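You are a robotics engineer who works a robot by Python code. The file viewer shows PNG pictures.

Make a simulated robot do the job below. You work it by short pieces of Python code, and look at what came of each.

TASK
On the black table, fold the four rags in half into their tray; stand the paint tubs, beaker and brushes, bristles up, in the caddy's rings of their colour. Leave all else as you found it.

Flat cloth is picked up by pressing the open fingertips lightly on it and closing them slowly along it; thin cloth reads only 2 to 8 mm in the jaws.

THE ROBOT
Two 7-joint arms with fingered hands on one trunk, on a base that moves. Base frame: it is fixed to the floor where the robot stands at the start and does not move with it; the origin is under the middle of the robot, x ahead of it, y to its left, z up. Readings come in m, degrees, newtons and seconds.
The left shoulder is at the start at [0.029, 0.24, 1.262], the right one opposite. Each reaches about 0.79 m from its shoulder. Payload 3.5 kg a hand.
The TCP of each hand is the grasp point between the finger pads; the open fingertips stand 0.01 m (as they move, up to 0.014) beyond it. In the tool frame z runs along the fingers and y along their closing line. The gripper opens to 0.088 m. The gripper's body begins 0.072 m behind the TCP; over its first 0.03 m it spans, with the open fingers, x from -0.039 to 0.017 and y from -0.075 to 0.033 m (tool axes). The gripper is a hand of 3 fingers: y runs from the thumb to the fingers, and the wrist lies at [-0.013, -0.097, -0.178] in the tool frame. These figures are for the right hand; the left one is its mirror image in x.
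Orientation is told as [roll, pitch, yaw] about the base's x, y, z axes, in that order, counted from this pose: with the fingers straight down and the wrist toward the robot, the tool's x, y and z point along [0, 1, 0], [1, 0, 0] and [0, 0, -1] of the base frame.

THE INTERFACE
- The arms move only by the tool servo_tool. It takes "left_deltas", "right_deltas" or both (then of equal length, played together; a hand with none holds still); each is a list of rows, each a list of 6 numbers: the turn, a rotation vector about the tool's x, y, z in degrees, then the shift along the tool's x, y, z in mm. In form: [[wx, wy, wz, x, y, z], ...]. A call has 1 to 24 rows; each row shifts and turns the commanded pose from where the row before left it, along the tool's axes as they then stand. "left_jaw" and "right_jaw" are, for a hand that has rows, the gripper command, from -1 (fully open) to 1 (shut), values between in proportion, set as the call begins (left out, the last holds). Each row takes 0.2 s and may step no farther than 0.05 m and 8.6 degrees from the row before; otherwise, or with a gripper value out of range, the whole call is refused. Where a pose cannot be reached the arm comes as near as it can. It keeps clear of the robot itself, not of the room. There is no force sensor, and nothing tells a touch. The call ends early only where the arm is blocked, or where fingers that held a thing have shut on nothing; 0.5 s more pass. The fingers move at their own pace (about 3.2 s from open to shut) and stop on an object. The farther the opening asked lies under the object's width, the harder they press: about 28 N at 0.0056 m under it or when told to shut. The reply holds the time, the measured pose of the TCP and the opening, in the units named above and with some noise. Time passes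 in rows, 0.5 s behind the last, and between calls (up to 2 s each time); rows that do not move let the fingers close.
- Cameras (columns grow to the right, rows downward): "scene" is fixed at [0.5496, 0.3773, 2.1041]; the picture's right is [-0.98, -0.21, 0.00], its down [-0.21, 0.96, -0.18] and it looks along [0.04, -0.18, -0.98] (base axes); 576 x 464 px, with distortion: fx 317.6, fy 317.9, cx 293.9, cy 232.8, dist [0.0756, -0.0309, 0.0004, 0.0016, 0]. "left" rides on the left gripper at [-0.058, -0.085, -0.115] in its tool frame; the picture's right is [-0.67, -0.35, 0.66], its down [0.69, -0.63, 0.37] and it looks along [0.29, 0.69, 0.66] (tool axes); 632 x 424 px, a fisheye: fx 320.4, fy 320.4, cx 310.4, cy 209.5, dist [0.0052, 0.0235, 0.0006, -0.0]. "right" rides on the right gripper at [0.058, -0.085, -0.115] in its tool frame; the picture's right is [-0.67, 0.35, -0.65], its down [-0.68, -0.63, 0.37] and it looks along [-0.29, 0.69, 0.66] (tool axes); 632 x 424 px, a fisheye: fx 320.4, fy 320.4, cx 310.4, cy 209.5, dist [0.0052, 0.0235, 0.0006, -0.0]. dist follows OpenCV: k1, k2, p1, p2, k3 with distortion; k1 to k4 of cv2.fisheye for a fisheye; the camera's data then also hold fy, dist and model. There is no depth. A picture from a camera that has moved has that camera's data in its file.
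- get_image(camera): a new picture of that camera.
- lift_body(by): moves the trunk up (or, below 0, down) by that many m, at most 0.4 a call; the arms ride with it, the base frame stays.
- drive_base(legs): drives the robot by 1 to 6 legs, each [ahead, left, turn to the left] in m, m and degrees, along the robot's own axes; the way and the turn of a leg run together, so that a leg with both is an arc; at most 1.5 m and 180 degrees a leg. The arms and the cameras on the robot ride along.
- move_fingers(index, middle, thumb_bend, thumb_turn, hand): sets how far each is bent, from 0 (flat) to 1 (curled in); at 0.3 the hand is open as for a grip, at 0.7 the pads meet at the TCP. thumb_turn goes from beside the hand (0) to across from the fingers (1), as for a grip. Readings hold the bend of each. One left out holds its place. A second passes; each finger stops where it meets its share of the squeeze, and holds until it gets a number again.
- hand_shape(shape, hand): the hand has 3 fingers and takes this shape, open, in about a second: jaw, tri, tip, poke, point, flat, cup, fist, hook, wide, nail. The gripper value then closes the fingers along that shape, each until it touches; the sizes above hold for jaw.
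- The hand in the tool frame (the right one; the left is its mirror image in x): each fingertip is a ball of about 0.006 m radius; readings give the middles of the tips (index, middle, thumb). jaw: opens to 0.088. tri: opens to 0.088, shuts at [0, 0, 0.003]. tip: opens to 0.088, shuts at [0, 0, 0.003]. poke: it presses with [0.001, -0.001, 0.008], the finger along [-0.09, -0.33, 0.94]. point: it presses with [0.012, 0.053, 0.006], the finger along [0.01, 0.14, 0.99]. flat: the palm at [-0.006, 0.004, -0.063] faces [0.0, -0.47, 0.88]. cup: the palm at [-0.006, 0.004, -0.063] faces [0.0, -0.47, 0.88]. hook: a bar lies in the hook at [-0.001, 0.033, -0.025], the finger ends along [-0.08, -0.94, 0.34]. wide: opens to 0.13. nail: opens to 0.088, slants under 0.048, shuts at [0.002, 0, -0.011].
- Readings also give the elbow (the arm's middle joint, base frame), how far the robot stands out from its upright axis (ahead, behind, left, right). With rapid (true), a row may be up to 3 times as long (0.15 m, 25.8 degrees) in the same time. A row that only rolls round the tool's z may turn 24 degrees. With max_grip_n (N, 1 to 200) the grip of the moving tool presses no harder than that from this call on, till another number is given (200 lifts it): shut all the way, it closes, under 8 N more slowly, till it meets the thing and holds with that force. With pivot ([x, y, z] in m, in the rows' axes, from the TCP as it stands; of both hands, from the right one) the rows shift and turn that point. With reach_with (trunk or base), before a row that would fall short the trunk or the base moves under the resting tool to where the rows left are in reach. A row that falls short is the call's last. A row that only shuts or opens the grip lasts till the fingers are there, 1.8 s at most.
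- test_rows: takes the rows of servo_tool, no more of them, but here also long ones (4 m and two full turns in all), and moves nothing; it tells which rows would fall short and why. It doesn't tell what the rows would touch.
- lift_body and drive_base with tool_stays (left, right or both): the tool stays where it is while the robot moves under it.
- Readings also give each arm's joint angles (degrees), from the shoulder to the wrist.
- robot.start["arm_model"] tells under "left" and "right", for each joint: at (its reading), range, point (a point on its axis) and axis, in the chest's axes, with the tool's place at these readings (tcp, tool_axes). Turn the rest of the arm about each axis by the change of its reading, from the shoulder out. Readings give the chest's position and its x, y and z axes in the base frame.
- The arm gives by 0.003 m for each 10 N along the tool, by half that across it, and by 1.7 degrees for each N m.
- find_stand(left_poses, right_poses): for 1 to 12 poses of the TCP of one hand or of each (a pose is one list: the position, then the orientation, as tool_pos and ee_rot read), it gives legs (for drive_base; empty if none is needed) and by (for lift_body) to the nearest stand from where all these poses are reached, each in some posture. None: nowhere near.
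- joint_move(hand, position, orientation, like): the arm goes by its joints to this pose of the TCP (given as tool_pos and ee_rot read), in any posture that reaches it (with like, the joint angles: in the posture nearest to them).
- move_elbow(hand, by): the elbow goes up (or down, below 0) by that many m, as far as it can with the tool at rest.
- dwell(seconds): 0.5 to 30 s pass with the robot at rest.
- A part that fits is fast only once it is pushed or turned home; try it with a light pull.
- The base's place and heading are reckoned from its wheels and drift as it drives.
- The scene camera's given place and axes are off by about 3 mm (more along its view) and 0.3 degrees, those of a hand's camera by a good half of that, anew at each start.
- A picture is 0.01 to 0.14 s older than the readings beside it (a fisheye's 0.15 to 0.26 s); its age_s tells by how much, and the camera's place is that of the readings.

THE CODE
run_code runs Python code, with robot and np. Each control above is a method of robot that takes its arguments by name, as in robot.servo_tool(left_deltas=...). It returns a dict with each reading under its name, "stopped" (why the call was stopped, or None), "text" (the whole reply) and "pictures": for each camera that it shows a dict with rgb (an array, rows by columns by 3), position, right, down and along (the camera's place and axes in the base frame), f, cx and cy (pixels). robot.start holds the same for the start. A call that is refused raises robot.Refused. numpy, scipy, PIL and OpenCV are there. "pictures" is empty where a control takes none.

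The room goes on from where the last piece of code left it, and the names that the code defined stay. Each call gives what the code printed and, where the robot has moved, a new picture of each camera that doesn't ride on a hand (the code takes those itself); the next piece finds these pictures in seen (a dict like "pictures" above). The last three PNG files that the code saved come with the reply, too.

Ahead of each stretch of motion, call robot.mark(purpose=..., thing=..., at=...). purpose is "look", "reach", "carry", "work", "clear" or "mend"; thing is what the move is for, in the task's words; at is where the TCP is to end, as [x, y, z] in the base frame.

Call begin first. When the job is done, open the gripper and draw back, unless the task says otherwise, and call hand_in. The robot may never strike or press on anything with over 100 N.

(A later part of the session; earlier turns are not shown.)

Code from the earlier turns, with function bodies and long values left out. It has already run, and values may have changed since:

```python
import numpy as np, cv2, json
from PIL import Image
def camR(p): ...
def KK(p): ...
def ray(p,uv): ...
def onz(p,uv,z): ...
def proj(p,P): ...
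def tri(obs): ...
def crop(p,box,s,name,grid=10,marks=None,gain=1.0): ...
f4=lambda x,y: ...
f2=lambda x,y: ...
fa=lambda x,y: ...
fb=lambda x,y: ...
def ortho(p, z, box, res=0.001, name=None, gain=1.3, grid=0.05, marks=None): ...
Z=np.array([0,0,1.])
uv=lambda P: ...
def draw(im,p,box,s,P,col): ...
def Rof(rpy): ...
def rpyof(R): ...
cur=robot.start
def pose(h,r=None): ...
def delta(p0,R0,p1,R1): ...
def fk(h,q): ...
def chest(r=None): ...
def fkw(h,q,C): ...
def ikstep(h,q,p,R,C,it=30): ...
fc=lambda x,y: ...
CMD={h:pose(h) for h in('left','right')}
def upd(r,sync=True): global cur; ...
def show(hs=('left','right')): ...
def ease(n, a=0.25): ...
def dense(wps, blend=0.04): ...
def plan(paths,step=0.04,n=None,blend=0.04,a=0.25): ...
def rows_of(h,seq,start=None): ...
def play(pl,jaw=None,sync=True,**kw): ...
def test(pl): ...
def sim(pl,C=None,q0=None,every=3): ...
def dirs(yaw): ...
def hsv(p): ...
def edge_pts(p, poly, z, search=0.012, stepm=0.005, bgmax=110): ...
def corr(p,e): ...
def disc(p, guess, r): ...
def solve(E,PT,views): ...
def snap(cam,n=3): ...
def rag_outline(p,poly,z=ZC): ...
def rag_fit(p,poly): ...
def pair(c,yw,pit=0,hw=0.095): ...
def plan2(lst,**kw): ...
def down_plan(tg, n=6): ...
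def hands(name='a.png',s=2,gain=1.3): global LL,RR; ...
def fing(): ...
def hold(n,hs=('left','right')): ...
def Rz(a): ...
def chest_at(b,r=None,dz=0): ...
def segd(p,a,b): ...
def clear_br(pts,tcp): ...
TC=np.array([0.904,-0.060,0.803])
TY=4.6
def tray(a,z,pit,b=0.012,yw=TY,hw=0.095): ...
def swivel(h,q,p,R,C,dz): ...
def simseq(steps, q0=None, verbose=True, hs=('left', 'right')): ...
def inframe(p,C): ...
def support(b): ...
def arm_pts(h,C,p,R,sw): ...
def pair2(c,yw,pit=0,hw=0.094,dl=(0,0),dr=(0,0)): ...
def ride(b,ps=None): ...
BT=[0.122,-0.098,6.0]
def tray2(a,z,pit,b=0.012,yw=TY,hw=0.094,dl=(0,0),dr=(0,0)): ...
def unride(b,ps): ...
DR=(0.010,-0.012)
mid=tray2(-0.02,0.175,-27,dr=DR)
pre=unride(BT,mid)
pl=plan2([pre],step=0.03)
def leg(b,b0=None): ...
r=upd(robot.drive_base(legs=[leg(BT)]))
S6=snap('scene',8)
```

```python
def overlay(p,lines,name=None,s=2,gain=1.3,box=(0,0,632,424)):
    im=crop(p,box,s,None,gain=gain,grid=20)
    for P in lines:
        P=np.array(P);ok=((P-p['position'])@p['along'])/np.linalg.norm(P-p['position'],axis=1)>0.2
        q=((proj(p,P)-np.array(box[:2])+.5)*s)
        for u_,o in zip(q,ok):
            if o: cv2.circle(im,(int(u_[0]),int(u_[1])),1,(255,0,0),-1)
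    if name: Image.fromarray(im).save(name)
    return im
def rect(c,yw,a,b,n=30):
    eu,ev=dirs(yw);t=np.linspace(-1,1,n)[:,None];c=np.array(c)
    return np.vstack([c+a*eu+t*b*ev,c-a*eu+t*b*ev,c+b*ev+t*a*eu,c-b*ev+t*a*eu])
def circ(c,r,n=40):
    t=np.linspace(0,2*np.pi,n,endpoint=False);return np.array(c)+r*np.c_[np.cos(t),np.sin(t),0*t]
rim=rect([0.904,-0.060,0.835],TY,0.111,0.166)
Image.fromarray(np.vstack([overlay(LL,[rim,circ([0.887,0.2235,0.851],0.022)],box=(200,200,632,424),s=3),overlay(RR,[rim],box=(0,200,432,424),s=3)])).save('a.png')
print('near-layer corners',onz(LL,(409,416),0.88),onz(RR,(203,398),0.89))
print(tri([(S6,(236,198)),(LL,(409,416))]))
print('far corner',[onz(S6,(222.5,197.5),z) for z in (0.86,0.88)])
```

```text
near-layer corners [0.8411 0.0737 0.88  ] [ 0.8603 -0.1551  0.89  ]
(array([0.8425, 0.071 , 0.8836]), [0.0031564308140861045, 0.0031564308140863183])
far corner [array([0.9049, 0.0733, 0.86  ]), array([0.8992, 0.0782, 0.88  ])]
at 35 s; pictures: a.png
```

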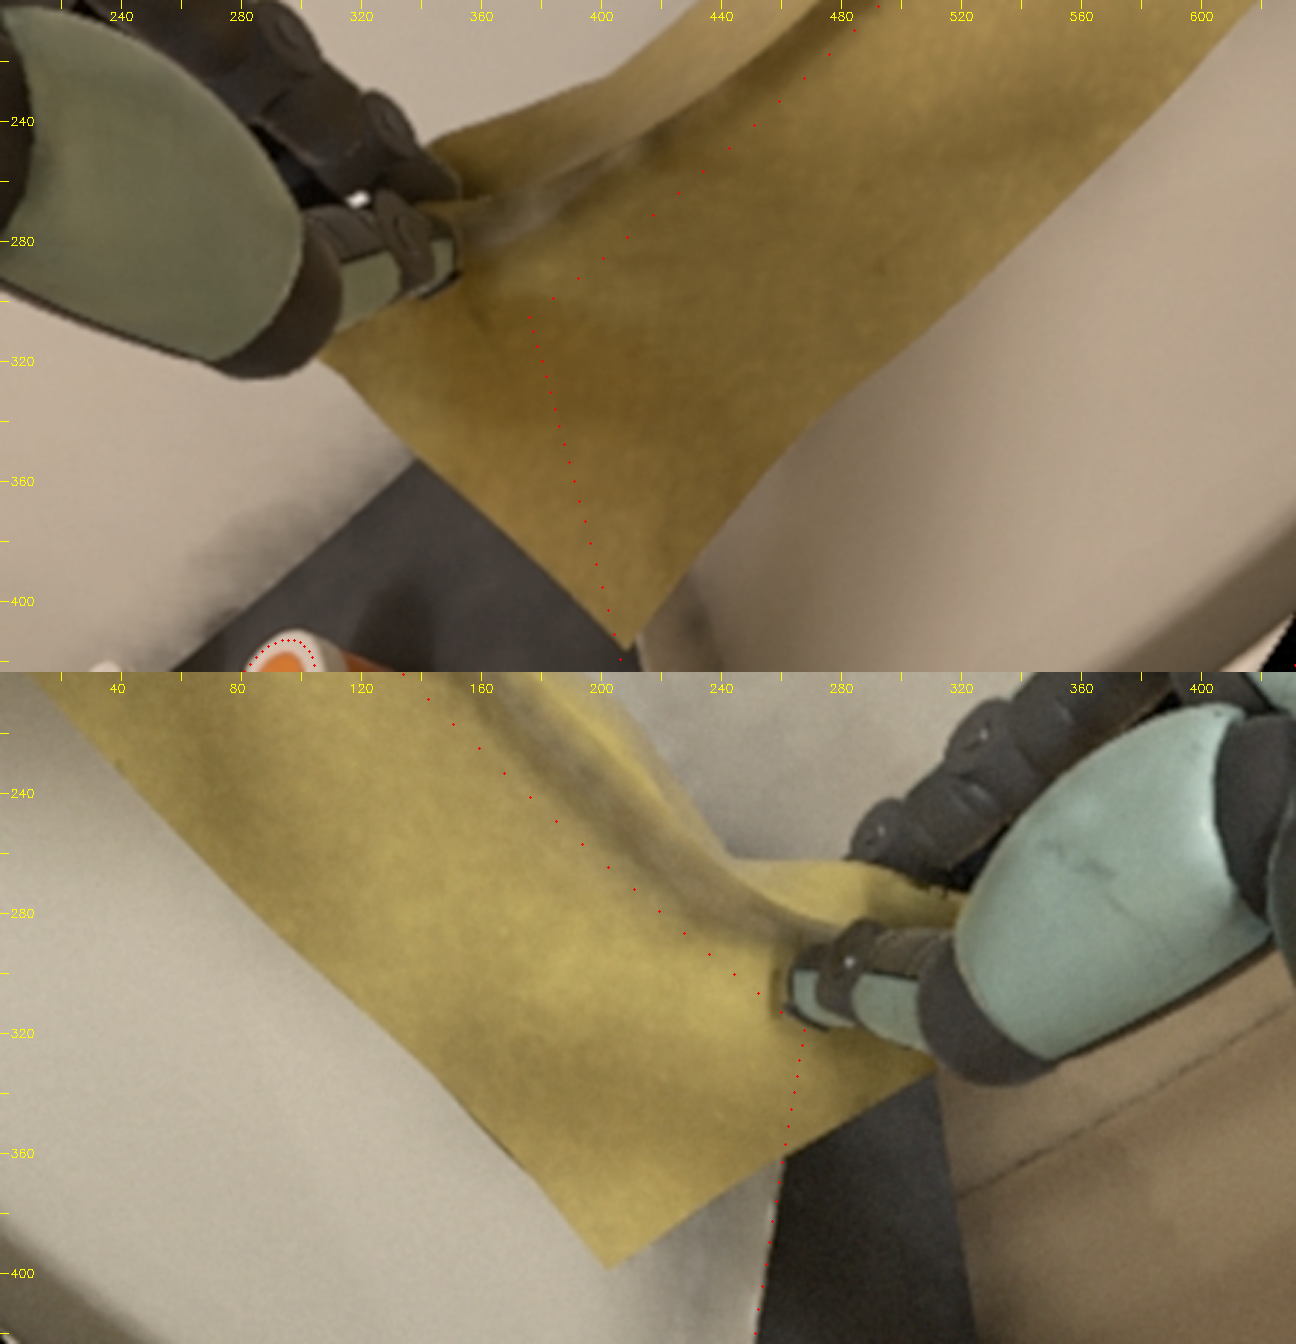

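```python
P1=tray2(0.052,0.102,-40,dr=(0.010,-0.014));P2=tray2(0.032,0.083,-36,dr=(0.012,-0.016));P3=tray2(-0.02,0.066,-26,dr=(0.016,-0.014));P4=tray2(-0.068,0.028,-15,dr=(0.026,-0.002))
b=cur['robot x, y, heading']
simseq([('P1',b,P1),('P2',b,P2),('P3',b,P3),('P4',b,P4)])
pl=plan2([P1,P2,P3],step=0.016,blend=0.008);test(pl);print(len(pl['left']))
```

```text
P1 l elb [0.496 0.163 0.998] wr [0.758 0.047 0.979] q [ 86.  19. -53.  41.   6. -41.  84.] brush 0.226 err 0.000 minz 0.998 minv 0.012
P1 r elb [ 0.555 -0.306  1.063] wr [ 0.785 -0.165  0.965] q [ 100.   28. -105.   43.   23.  -38.  121.] brush 0.023 err 0.000 minz 1.063 minv -0.500
P2 l elb [0.49  0.181 0.984] wr [0.744 0.046 0.973] q [ 82.  22. -52.  49.  13. -48.  81.] brush 0.224 err 0.000 minz 0.984 minv 0.015
P2 r elb [ 0.556 -0.319  1.067] wr [ 0.773 -0.166  0.957] q [ 100.   31. -106.   50.   27.  -40.  120.] brush 0.019 err 0.000 minz 1.064 minv -0.466
P3 l elb [0.479 0.213 0.968] wr [0.71  0.043 0.986] q [ 77.  27. -49.  66.  29. -65.  78.] brush 0.209 err 0.000 minz 0.968 minv 0.036
P3 r elb [ 0.555 -0.347  1.096] wr [ 0.743 -0.168  0.972] q [ 104.   37. -108.   66.   43.  -46.  114.] brush 0.020 err 0.000 minz 1.071 minv -0.493
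P4 l elb [0.468 0.225 0.951] wr [0.688 0.042 0.978] q [ 73.  28. -48.  74.  40. -77.  77.] brush 0.200 err 0.000 minz 0.951 minv 0.067
P4 r elb [ 0.554 -0.352  1.109] wr [ 0.731 -0.169  0.976] q [ 106.   39. -110.   71.   58.  -46.  105.] brush 0.031 err 0.000 minz 1.098 minv -0.498
every row is in reach
left fingertips at the last pose, as now bent (base frame): [[0.876, 0.04, 0.867], [0.876, 0.055, 0.87], [0.869, 0.044, 0.864]]
right fingertips at the last pose, as now bent (base frame): [[0.898, -0.139, 0.852], [0.899, -0.151, 0.852], [0.89, -0.145, 0.845]]
15
at 35 s; pictures: scene
```

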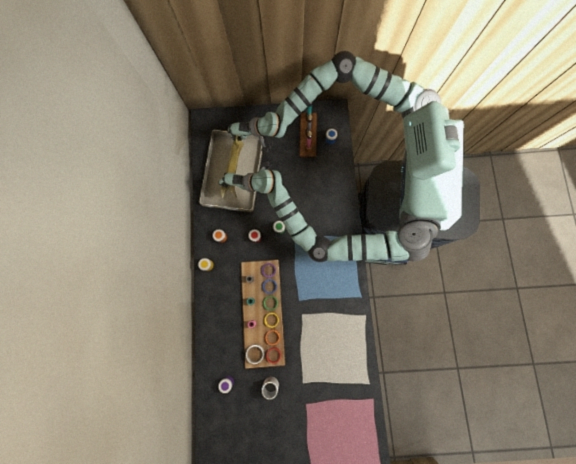

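```python
def trayw(a,z,pl_,pr_,dr=(0,0),b=0.012,hw=0.094):
    d=tray2(a,z,pl_,b=b,dr=dr,hw=hw);d['right']=(d['right'][0],Rof([0,pr_,TY]));return d
for prs in ((-32,-26,-16,-10),(-30,-24,-12,-8)):
    P1=trayw(0.052,0.102,-40,prs[0],(0.008,-0.012));P2=trayw(0.032,0.083,-34,prs[1],(0.012,-0.014));P3=trayw(-0.02,0.066,-24,prs[2],(0.016,-0.014));P4=trayw(-0.068,0.028,-15,prs[3],(0.026,-0.002))
    simseq([('P1',b,P1),('P2',b,P2),('P3',b,P3),('P4',b,P4)],hs=('right',))
    pl=plan2([P1,P2,P3],step=0.016,blend=0.008);test(pl)
```

```text
P1 r elb [ 0.555 -0.297  1.078] wr [ 0.796 -0.164  0.993] q [ 103.   27. -109.   40.   45.  -32.  102.] brush 0.041 err 0.000 minz 1.078 minv -0.499
P2 r elb [ 0.556 -0.302  1.081] wr [ 0.791 -0.164  0.989] q [ 104.   28. -109.   43.   55.  -33.   94.] brush 0.041 err 0.000 minz 1.078 minv -0.450
P3 r elb [ 0.556 -0.33   1.106] wr [ 0.766 -0.166  0.999] q [ 107.   35. -110.   58.   67.  -41.   91.] brush 0.044 err 0.000 minz 1.085 minv -0.477
P4 r elb [ 0.554 -0.345  1.111] wr [ 0.744 -0.168  0.987] q [ 107.   38. -110.   66.   70.  -45.   94.] brush 0.043 err 0.000 minz 1.107 minv -0.491
every row is in reach
left fingertips at the last pose, as now bent (base frame): [[0.876, 0.039, 0.867], [0.876, 0.054, 0.87], [0.869, 0.044, 0.864]]
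right fingertips at the last pose, as now bent (base frame): [[0.897, -0.139, 0.853], [0.899, -0.151, 0.854], [0.889, -0.145, 0.848]]
P1 r elb [ 0.555 -0.292  1.079] wr [ 0.799 -0.164  0.999] q [ 104.   26. -109.   38.   52.  -31.   95.] brush 0.044 err 0.000 minz 1.079 minv -0.498
P2 r elb [ 0.556 -0.298  1.08 ] wr [ 0.795 -0.164  0.995] q [ 104.   27. -109.   41.   62.  -33.   87.] brush 0.043 err 0.000 minz 1.079 minv -0.446
P3 r elb [ 0.556 -0.324  1.103] wr [ 0.776 -0.165  1.009] q [ 106.   33. -108.   53.   78.  -42.   80.] brush 0.046 err 0.000 minz 1.084 minv -0.471
P4 r elb [ 0.555 -0.343  1.11 ] wr [ 0.75  -0.167  0.992] q [ 107.   37. -110.   65.   75.  -45.   89.] brush 0.046 err 0.000 minz 1.104 minv -0.489
every row is in reach
left fingertips at the last pose, as now bent (base frame): [[0.876, 0.039, 0.867], [0.876, 0.054, 0.87], [0.869, 0.044, 0.864]]
right fingertips at the last pose, as now bent (base frame): [[0.897, -0.139, 0.854], [0.899, -0.151, 0.854], [0.888, -0.145, 0.849]]
at 35 s; pictures: scene
```

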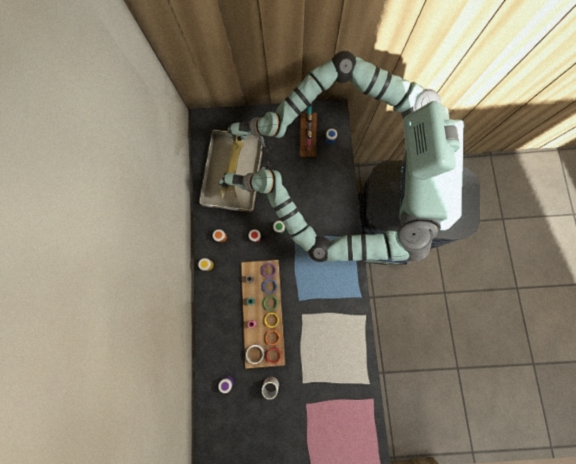

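```python
prs=(-32,-26,-16,-10)
P1=trayw(0.052,0.102,-40,prs[0],(0.008,-0.012));P2=trayw(0.032,0.083,-34,prs[1],(0.012,-0.014));P3=trayw(-0.02,0.066,-24,prs[2],(0.016,-0.014));P4=trayw(-0.068,0.028,-15,prs[3],(0.026,-0.002))
pl=plan2([P1,P2,P3],step=0.016,blend=0.008)
r=play(pl);show();hands()
S6=snap('scene',6);crop(S6,(185,85,345,245),7,'b.png',gain=1.4,grid=20)
```

```text
left meas-cmd mm [-0.1633  0.1454 -0.3   ] deg [-0.3 -0.  -0. ]
right meas-cmd mm [-0.0892  0.2567 -0.7   ] deg [-0.1 -0.2  0.1]
left [0.8754, 0.0442, 0.8687] [-0.3, -24.0, 4.7] gap 0.0 elb [0.476, 0.211, 0.973] q [77.9, 26.6, -48.2, 65.6, 31.9, -66.2, 75.8]
right [0.9065, -0.1418, 0.8543] [-0.1, -16.2, 4.7] gap 0.0 elb [0.551, -0.333, 1.107] q [106.7, 34.9, -109.0, 58.3, 66.5, -41.9, 91.8]
t 39.0 base [0.1241, -0.1036, 5.8] chest [0.1682, -0.098, 1.0732] pitch 13.8 [-0.156, 0.299] [0.8, 0.25, 0.35, 0.35]
at 39 s; pictures: scene, a.png, b.png
```

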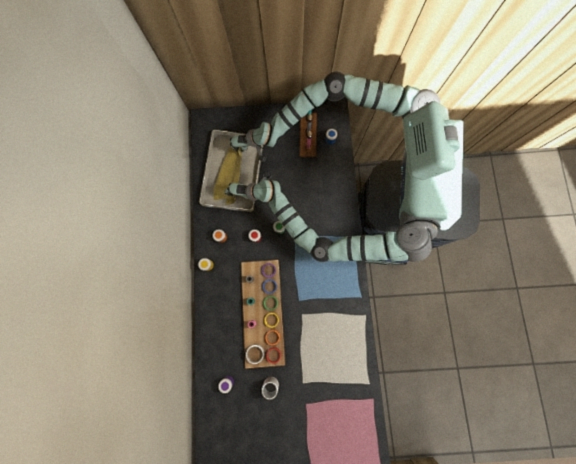

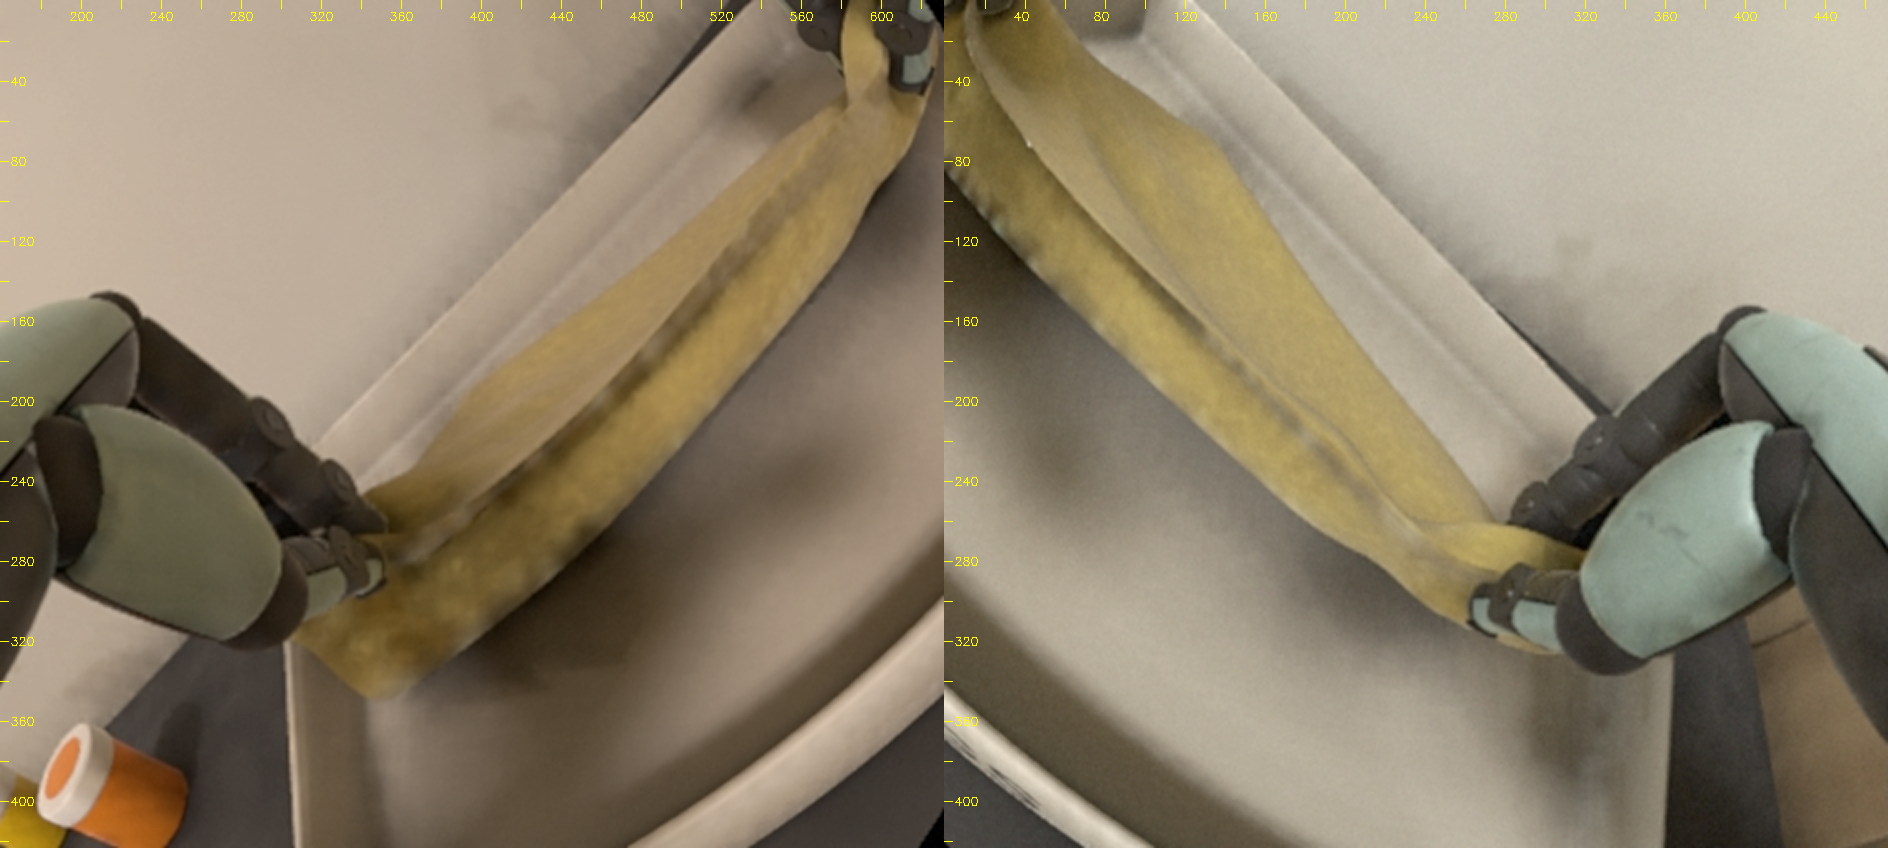

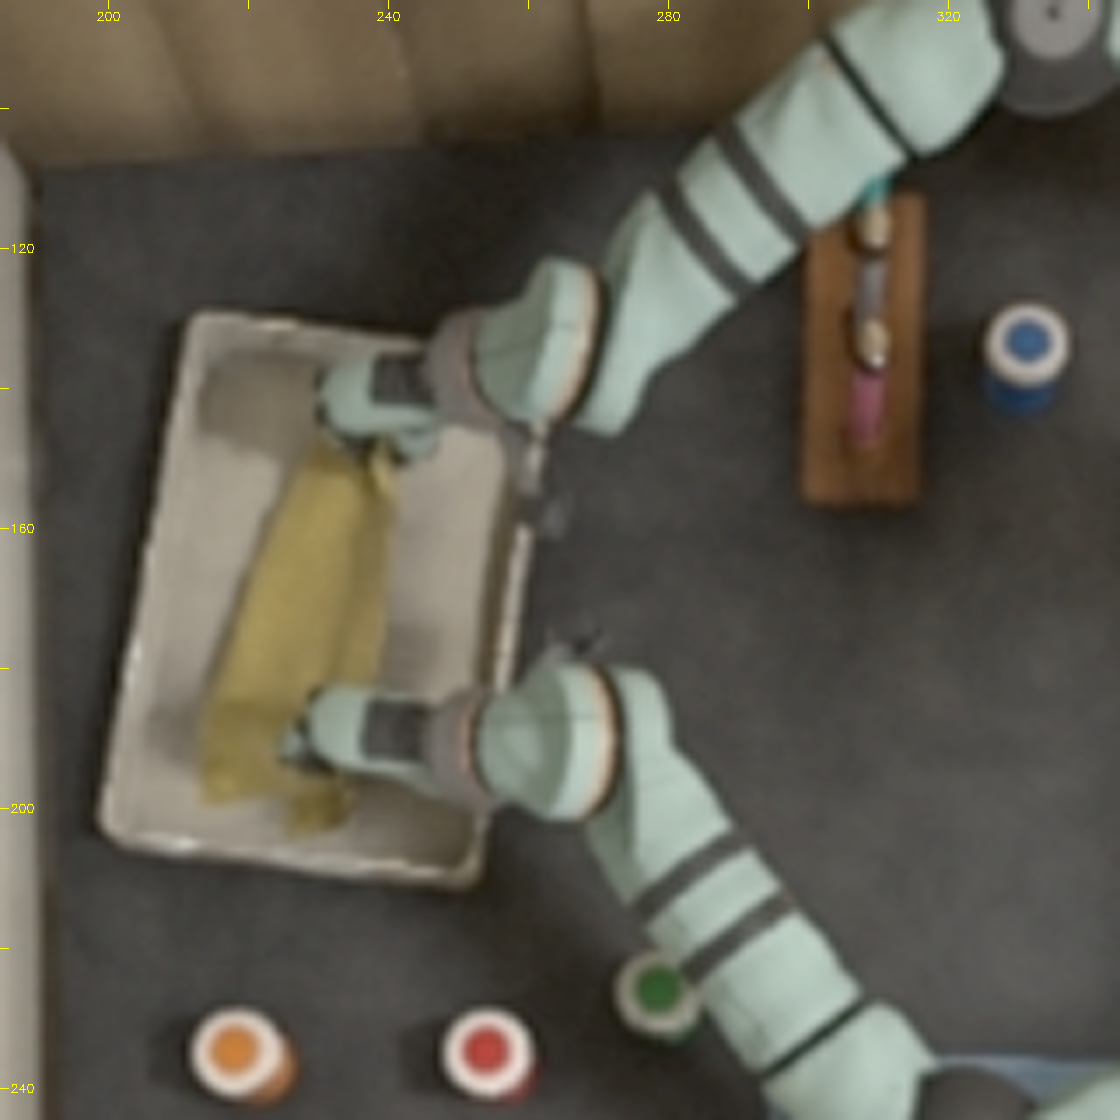

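```python
eu,ev=dirs(TY)
ab=lambda P:np.c_[(np.atleast_2d(P)-TC)@eu,(np.atleast_2d(P)-TC)@ev,np.atleast_2d(P)[:,2]-TC[2]].round(3)
print(ab(onz(S6,[(213.5,198.5),(213,190),(219,170),(227,150),(225.5,203),(234,201),(238,180),(240,160)],0.806)))
print(ab(onz(RR,[(130,70),(180,145),(225,205),(272,258)],0.806)))
print(ab(onz(LL,[(400,192),(440,160),(500,112),(570,55)],0.806)))
print(ab(np.array([CMD['left'][0],CMD['right'][0]])))
tb=(0.76,1.06,-0.26,0.14)
a=ortho(S6,0.806,tb,0.0007,'b.png',grid=0.05);b_=ortho(LL,0.806,tb,0.0007,'b.png',grid=0.05,gain=1.2);d=ortho(RR,0.806,tb,0.0007,'b.png',grid=0.05,gain=1.1)
Image.fromarray(np.hstack([a,b_,d])).save('b.png')
```

```text
[[ 0.063  0.128  0.003]
 [ 0.071  0.091  0.003]
 [ 0.061  0.     0.003]
 [ 0.042 -0.094  0.003]
 [ 0.01   0.14   0.003]
 [-0.024  0.127  0.003]
 [-0.026  0.033  0.003]
 [-0.021 -0.056  0.003]]
[[ 0.089  0.085  0.003]
 [ 0.069  0.009  0.003]
 [ 0.056 -0.044  0.003]
 [ 0.049 -0.093  0.003]]
[[ 0.097  0.064  0.003]
 [ 0.088  0.022  0.003]
 [ 0.073 -0.039  0.003]
 [ 0.054 -0.112  0.003]]
[[-0.02   0.106  0.066]
 [-0.004 -0.082  0.052]]
at 39 s; pictures: b.png
```

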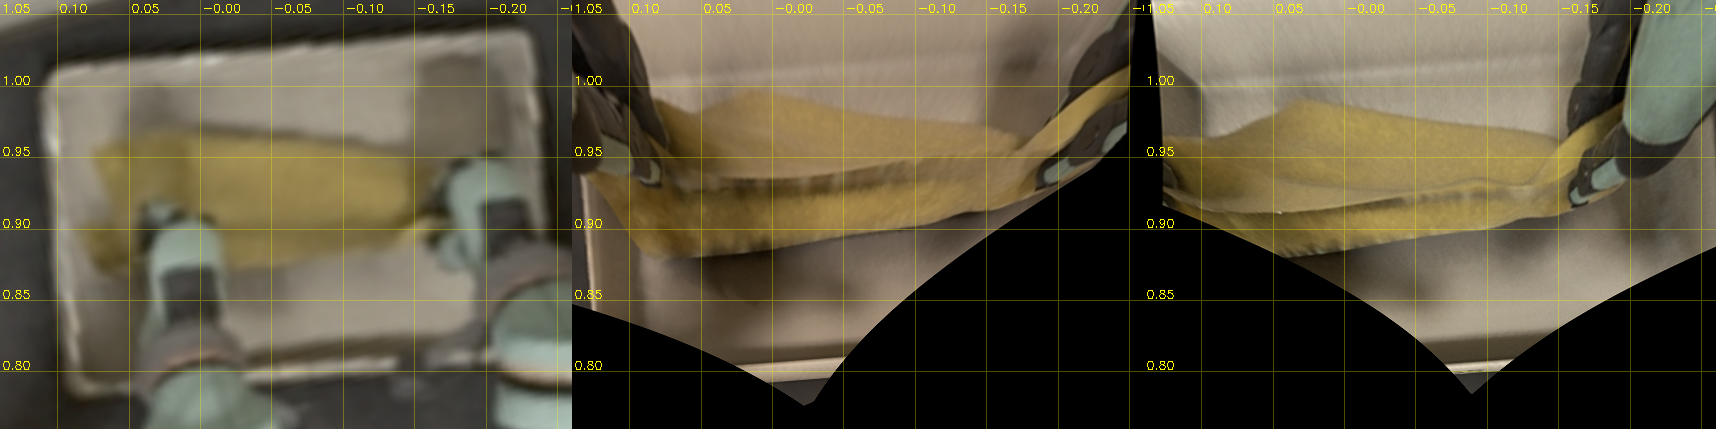

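```python
P4=trayw(-0.068,0.026,-15,-12,(0.020,-0.002))
pl=plan2([P4],step=0.014)
r=play(pl);show();hands()
S6=snap('scene',6);crop(S6,(185,85,345,245),7,'b.png',gain=1.4,grid=20)
```

```text
left meas-cmd mm [-0.218  0.295 -0.1  ] deg [ 0.  -0.  -0.1]
right meas-cmd mm [-0.7309  0.1854 -0.3   ] deg [ 0.  -0.1 -0.1]
left [0.8275, 0.0405, 0.8289] [0.0, -15.0, 4.5] gap 0.0 elb [0.462, 0.223, 0.949] q [72.4, 27.6, -46.6, 74.0, 40.0, -77.1, 76.8]
right [0.862, -0.1454, 0.8267] [0.0, -12.1, 4.5] gap 0.0 elb [0.549, -0.353, 1.114] q [106.9, 38.9, -110.4, 70.8, 64.0, -46.7, 101.0]
t 40.6 base [0.1241, -0.1036, 5.8] chest [0.1677, -0.0979, 1.0737] pitch 13.7 [-0.156, 0.299] [0.76, 0.25, 0.37, 0.37]
at 41 s; pictures: scene, a.png, b.png
```

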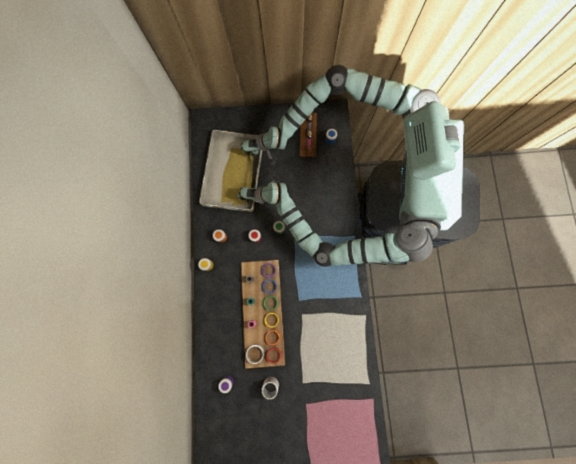

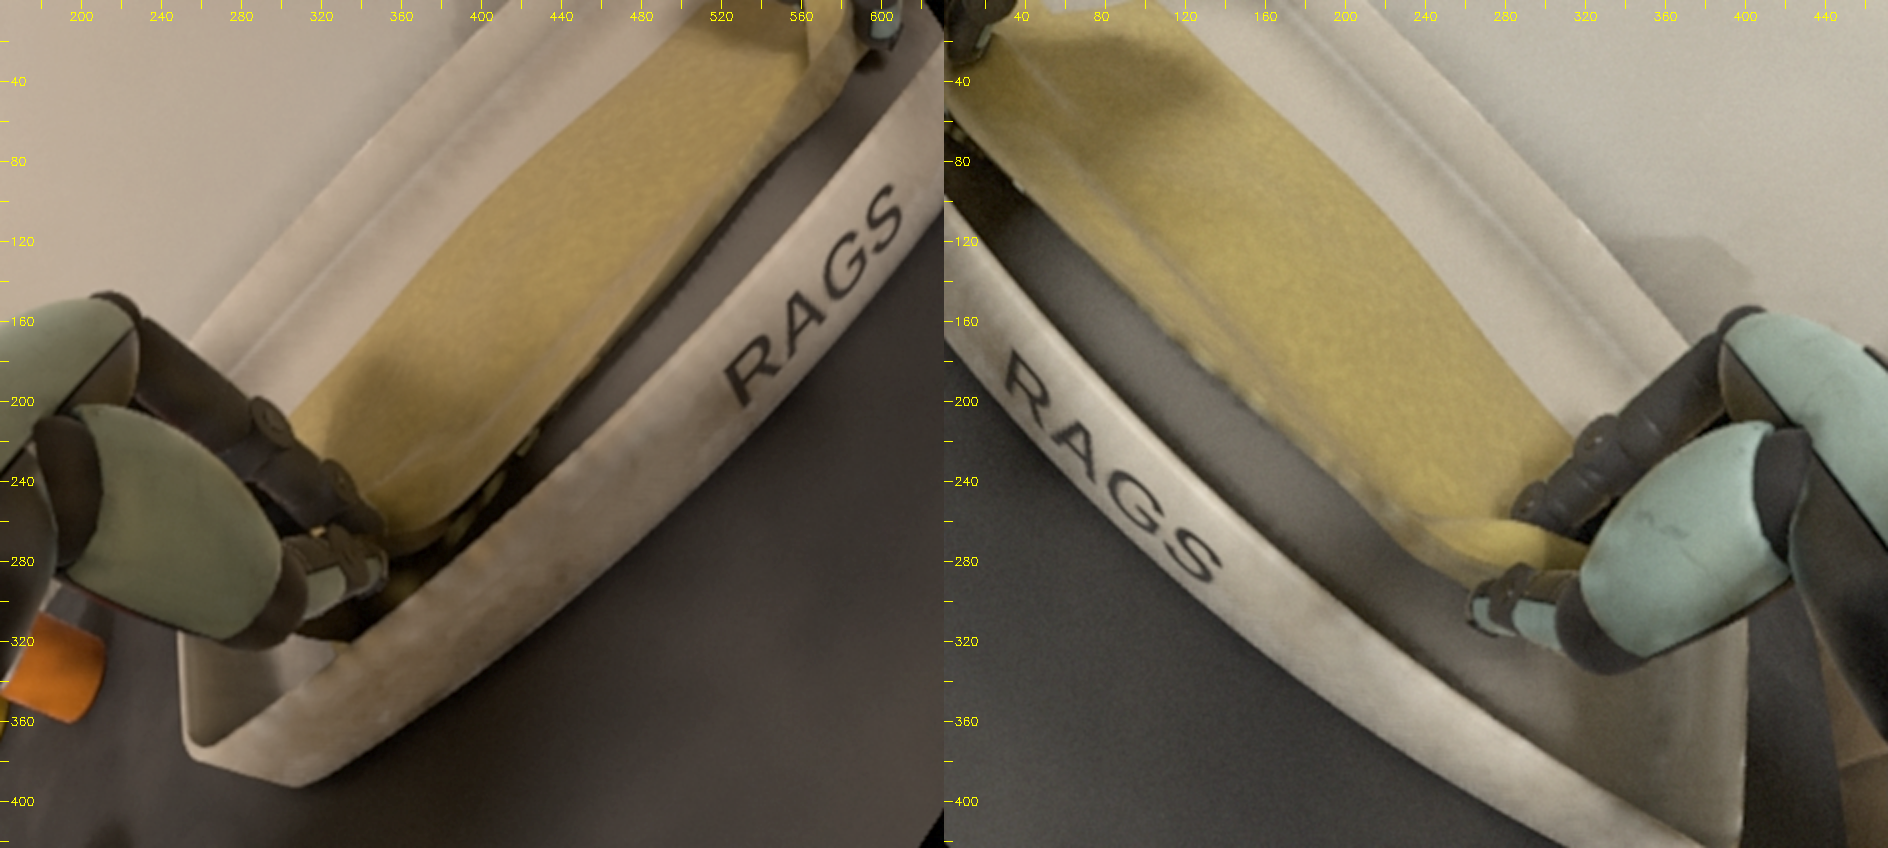

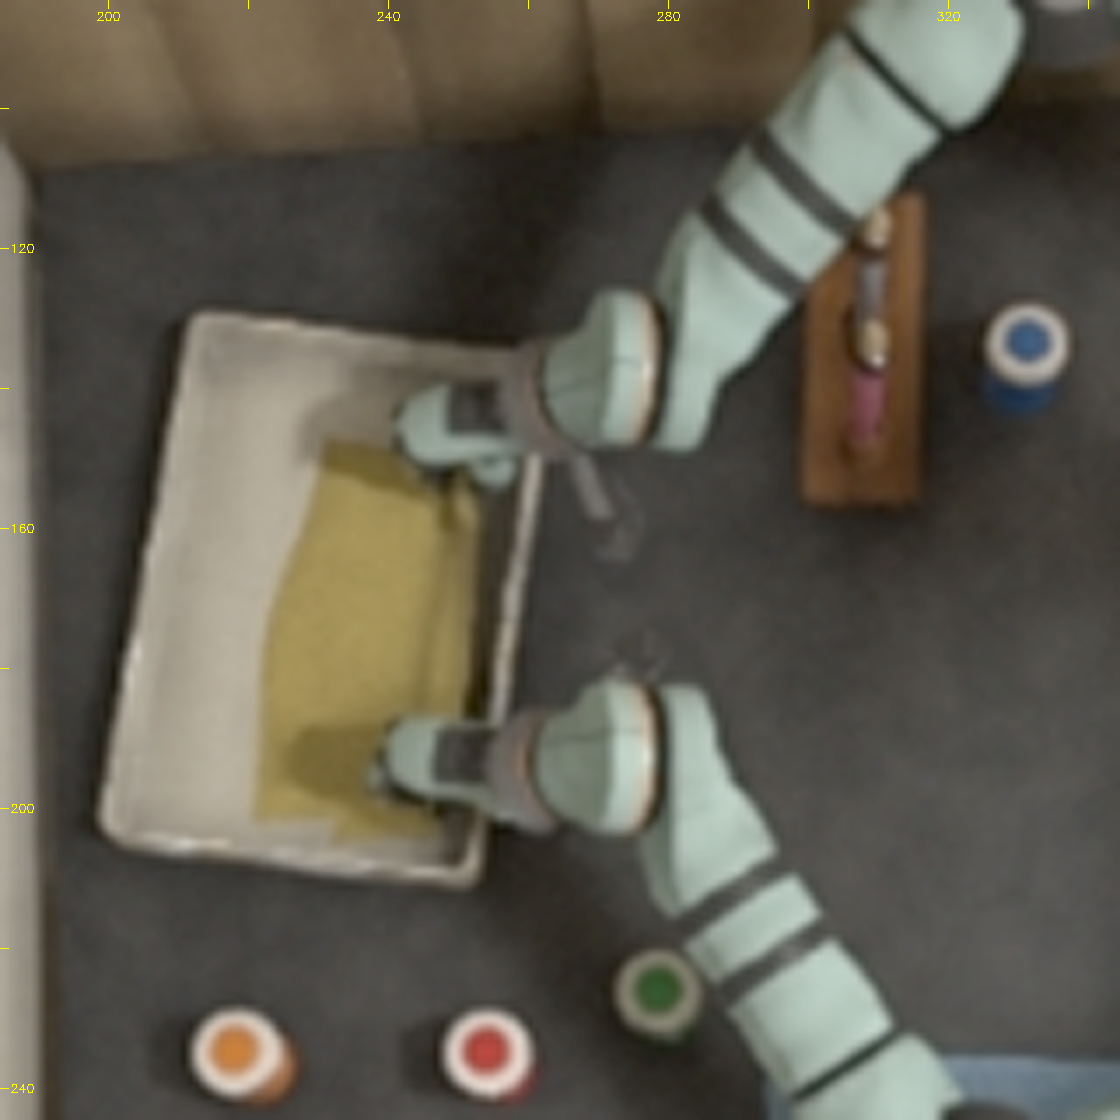

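```python
robot.mark(purpose='work',thing='yellow rag',at=[0.845,-0.052,0.825])
Q1=trayw(-0.068,0.0105,-14,-6,(0.020,0.0));Q2=trayw(-0.02,0.0105,-14,-6,(0.016,0.0))
simseq([('Q1',b,Q1),('Q2',b,Q2)])
r=play(down_plan(Q1,3))
hands()
```

```text
Q1 l elb [0.465 0.22  0.944] wr [0.69  0.042 0.963] q [ 72.  26. -48.  71.  39. -75.  76.] brush 0.200 err 0.000 minz 0.944 minv 0.075
Q1 r elb [ 0.555 -0.34   1.103] wr [ 0.749 -0.168  0.98 ] q [ 106.   36. -110.   64.   77.  -45.   87.] brush 0.036 err 0.000 minz 1.103 minv -0.496
Q2 l elb [0.485 0.182 0.971] wr [0.738 0.046 0.963] q [ 80.  21. -49.  51.  40. -62.  67.] brush 0.203 err 0.000 minz 0.947 minv 0.033
Q2 r elb [ 0.555 -0.3    1.066] wr [ 0.793 -0.164  0.98 ] q [ 101.   27. -105.   40.   91.  -43.   64.] brush 0.031 err 0.000 minz 1.066 minv -0.483
left meas-cmd mm [-0.418 -0.205  3.4  ] deg [-0.   0.1 -0.1]
right meas-cmd mm [-1.7309  0.6854  3.    ] deg [0.1 0.  0.1]
at 45 s; pictures: scene, a.png
```

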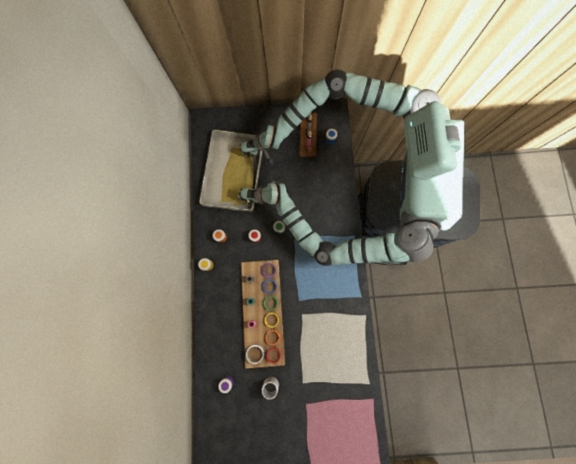

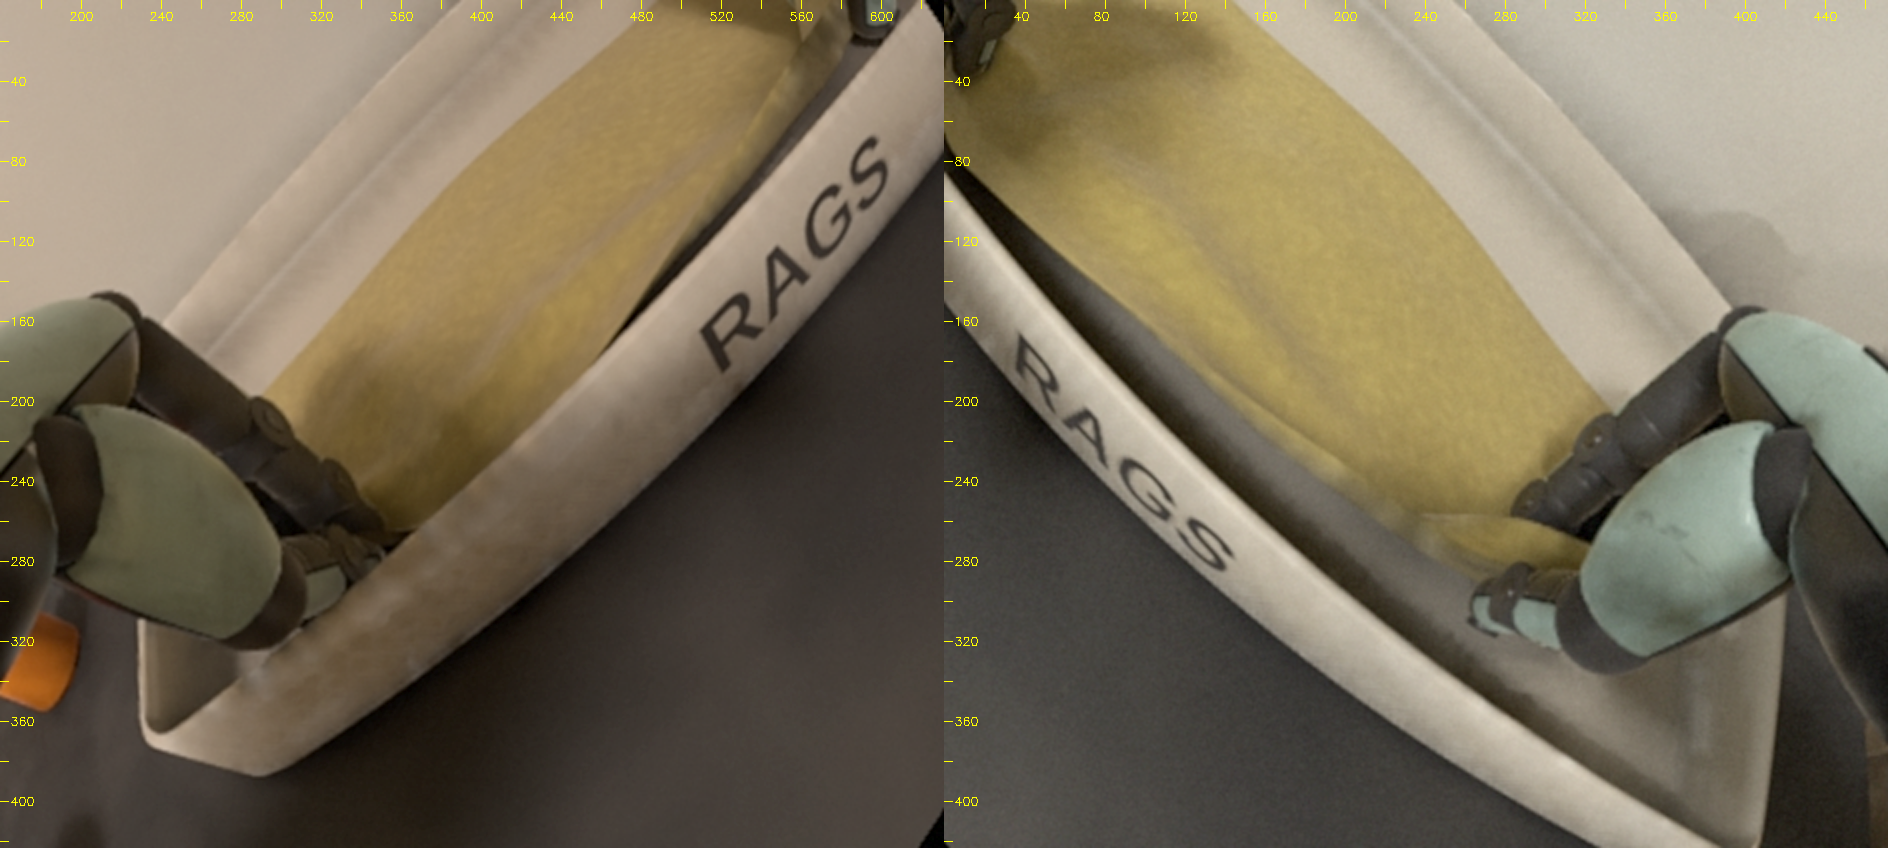

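```python
Q1=trayw(-0.066,0.0132,-14,-6,(0.019,-0.0003));Q2=trayw(-0.02,0.0132,-14,-6,(0.016,-0.0003))
pl=plan2([Q2],step=0.012);pl={h:[Q1[h]]+plan({h:[Q2[h]]},n=5)[h] for h in pl}
pl={h:[Q1[h]]+[dense([Q1[h],Q2[h]])[0](t) for t in ease(5)] for h in pl}
r=play(pl);hands()
S6=snap('scene',6);crop(S6,(185,115,285,225),9,'b.png',gain=1.4,grid=10)
```

```text
left meas-cmd mm [-0.4633 -0.7546  1.2   ] deg [-0.   0.2 -0.1]
right meas-cmd mm [-1.0892  0.2567  1.2   ] deg [0.1 0.1 0.2]
at 47 s; pictures: scene, a.png, b.png
```

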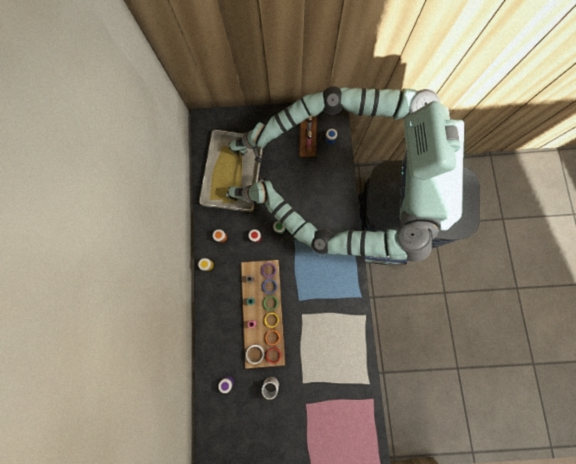

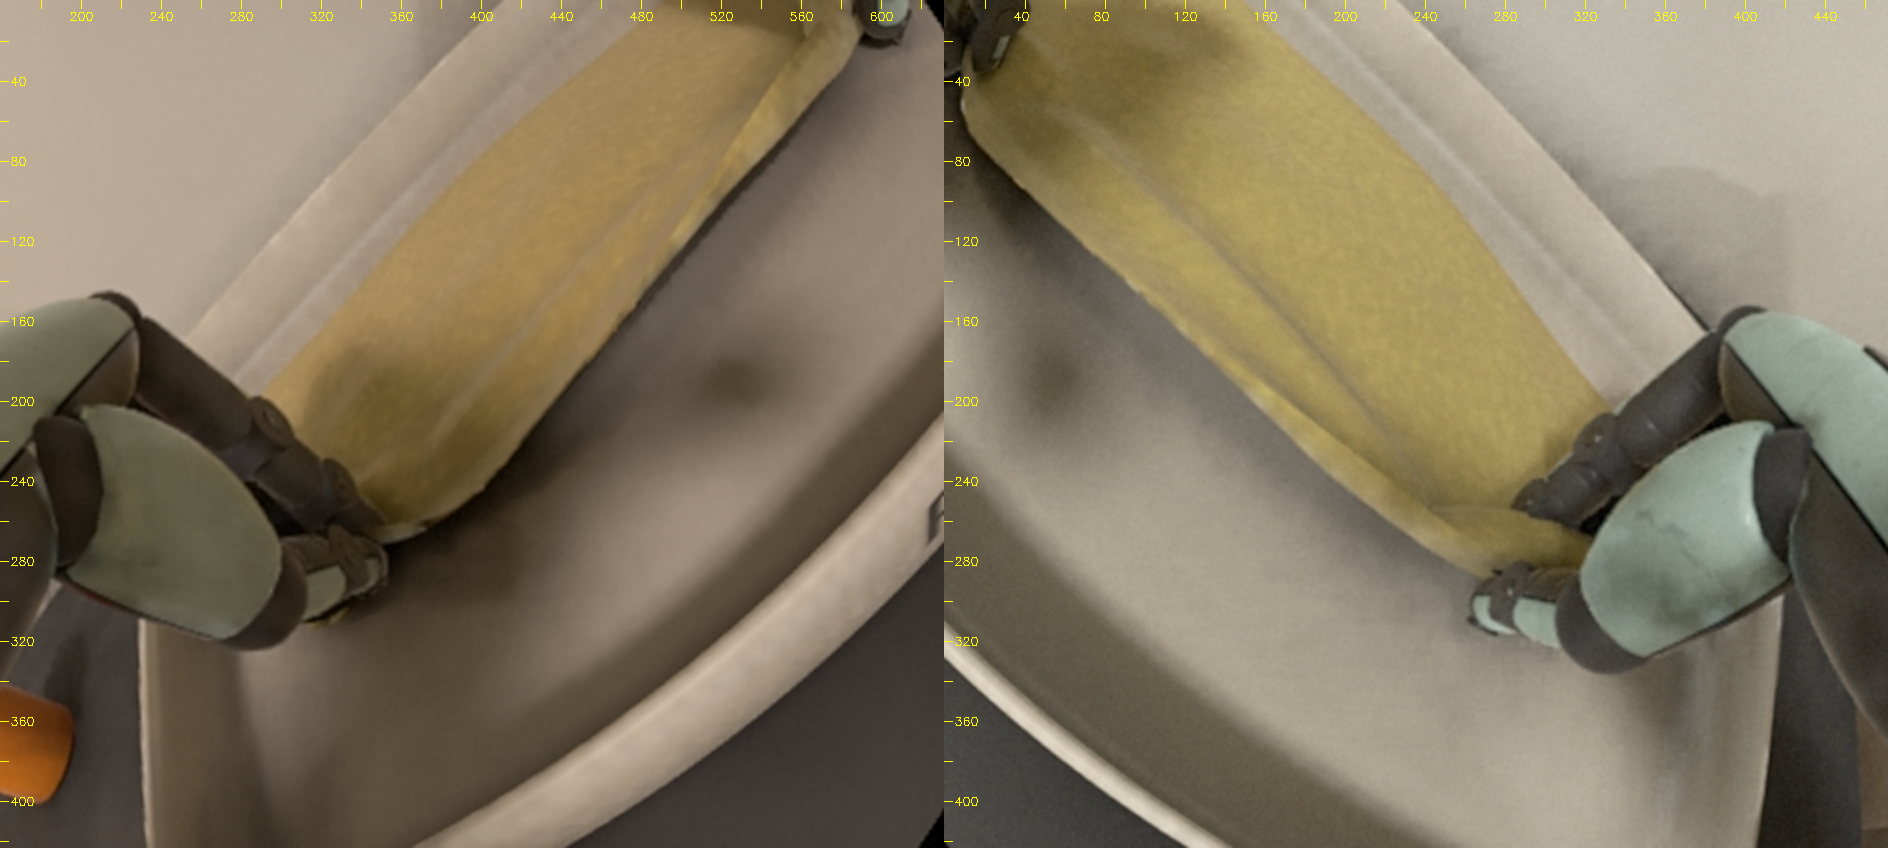

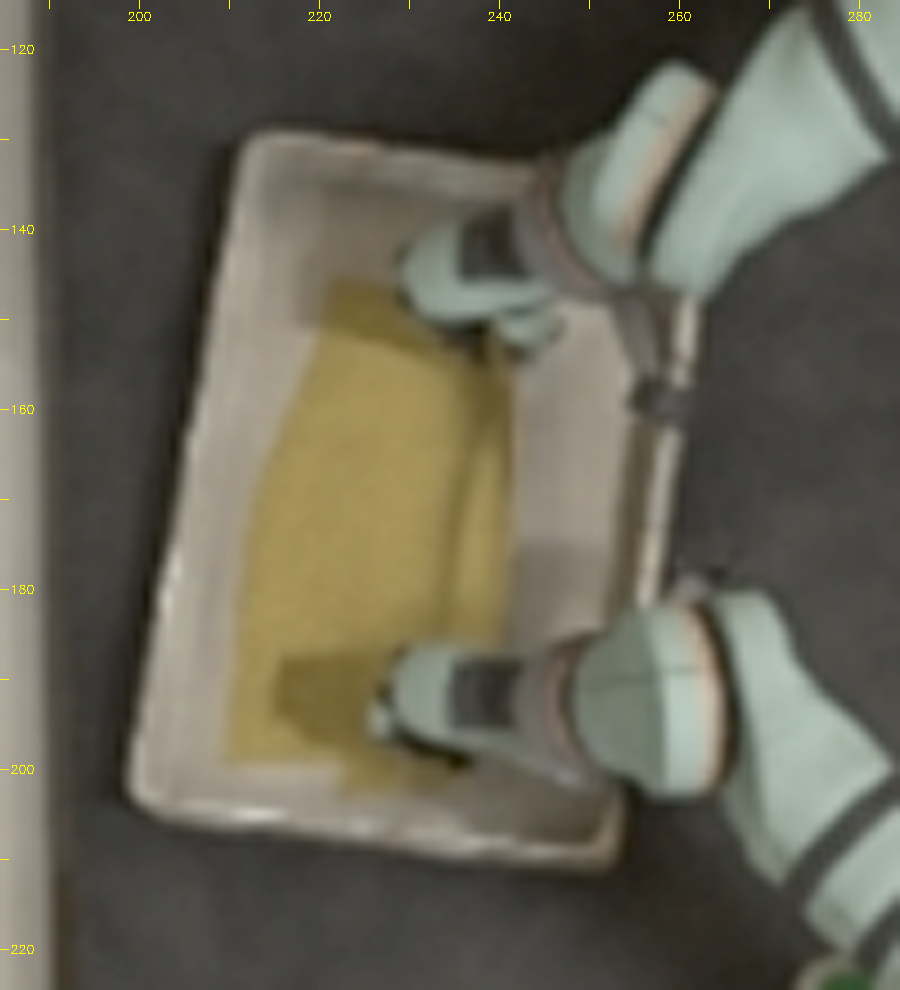

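```python
S6=snap('scene',20)
crop(S6,(200,180,256,215),22,'a.png',gain=1.3,grid=5)
print(ab(onz(S6,[(209.3,199),(222.3,199.5),(222.3,202.7),(235,202),(221,146),(241.5,170),(240.5,185)],0.806)))
print(ab(onz(LL,[(310,312),(318,313),(335,303),(400,245),(440,200)],0.807)))
LL=snap('left',6);crop(LL,(260,220,420,340),8,'b.png',gain=2.0,grid=10)
```

```text
[[ 0.08   0.132  0.003]
 [ 0.025  0.127  0.003]
 [ 0.023  0.141  0.003]
 [-0.029  0.131  0.003]
 [ 0.07  -0.108  0.003]
 [-0.034 -0.013  0.003]
 [-0.04   0.054  0.003]]
[[-0.026  0.129  0.004]
 [-0.031  0.125  0.004]
 [-0.033  0.113  0.004]
 [-0.032  0.073  0.004]
 [-0.029  0.047  0.004]]
at 47 s; pictures: a.png, b.png
```

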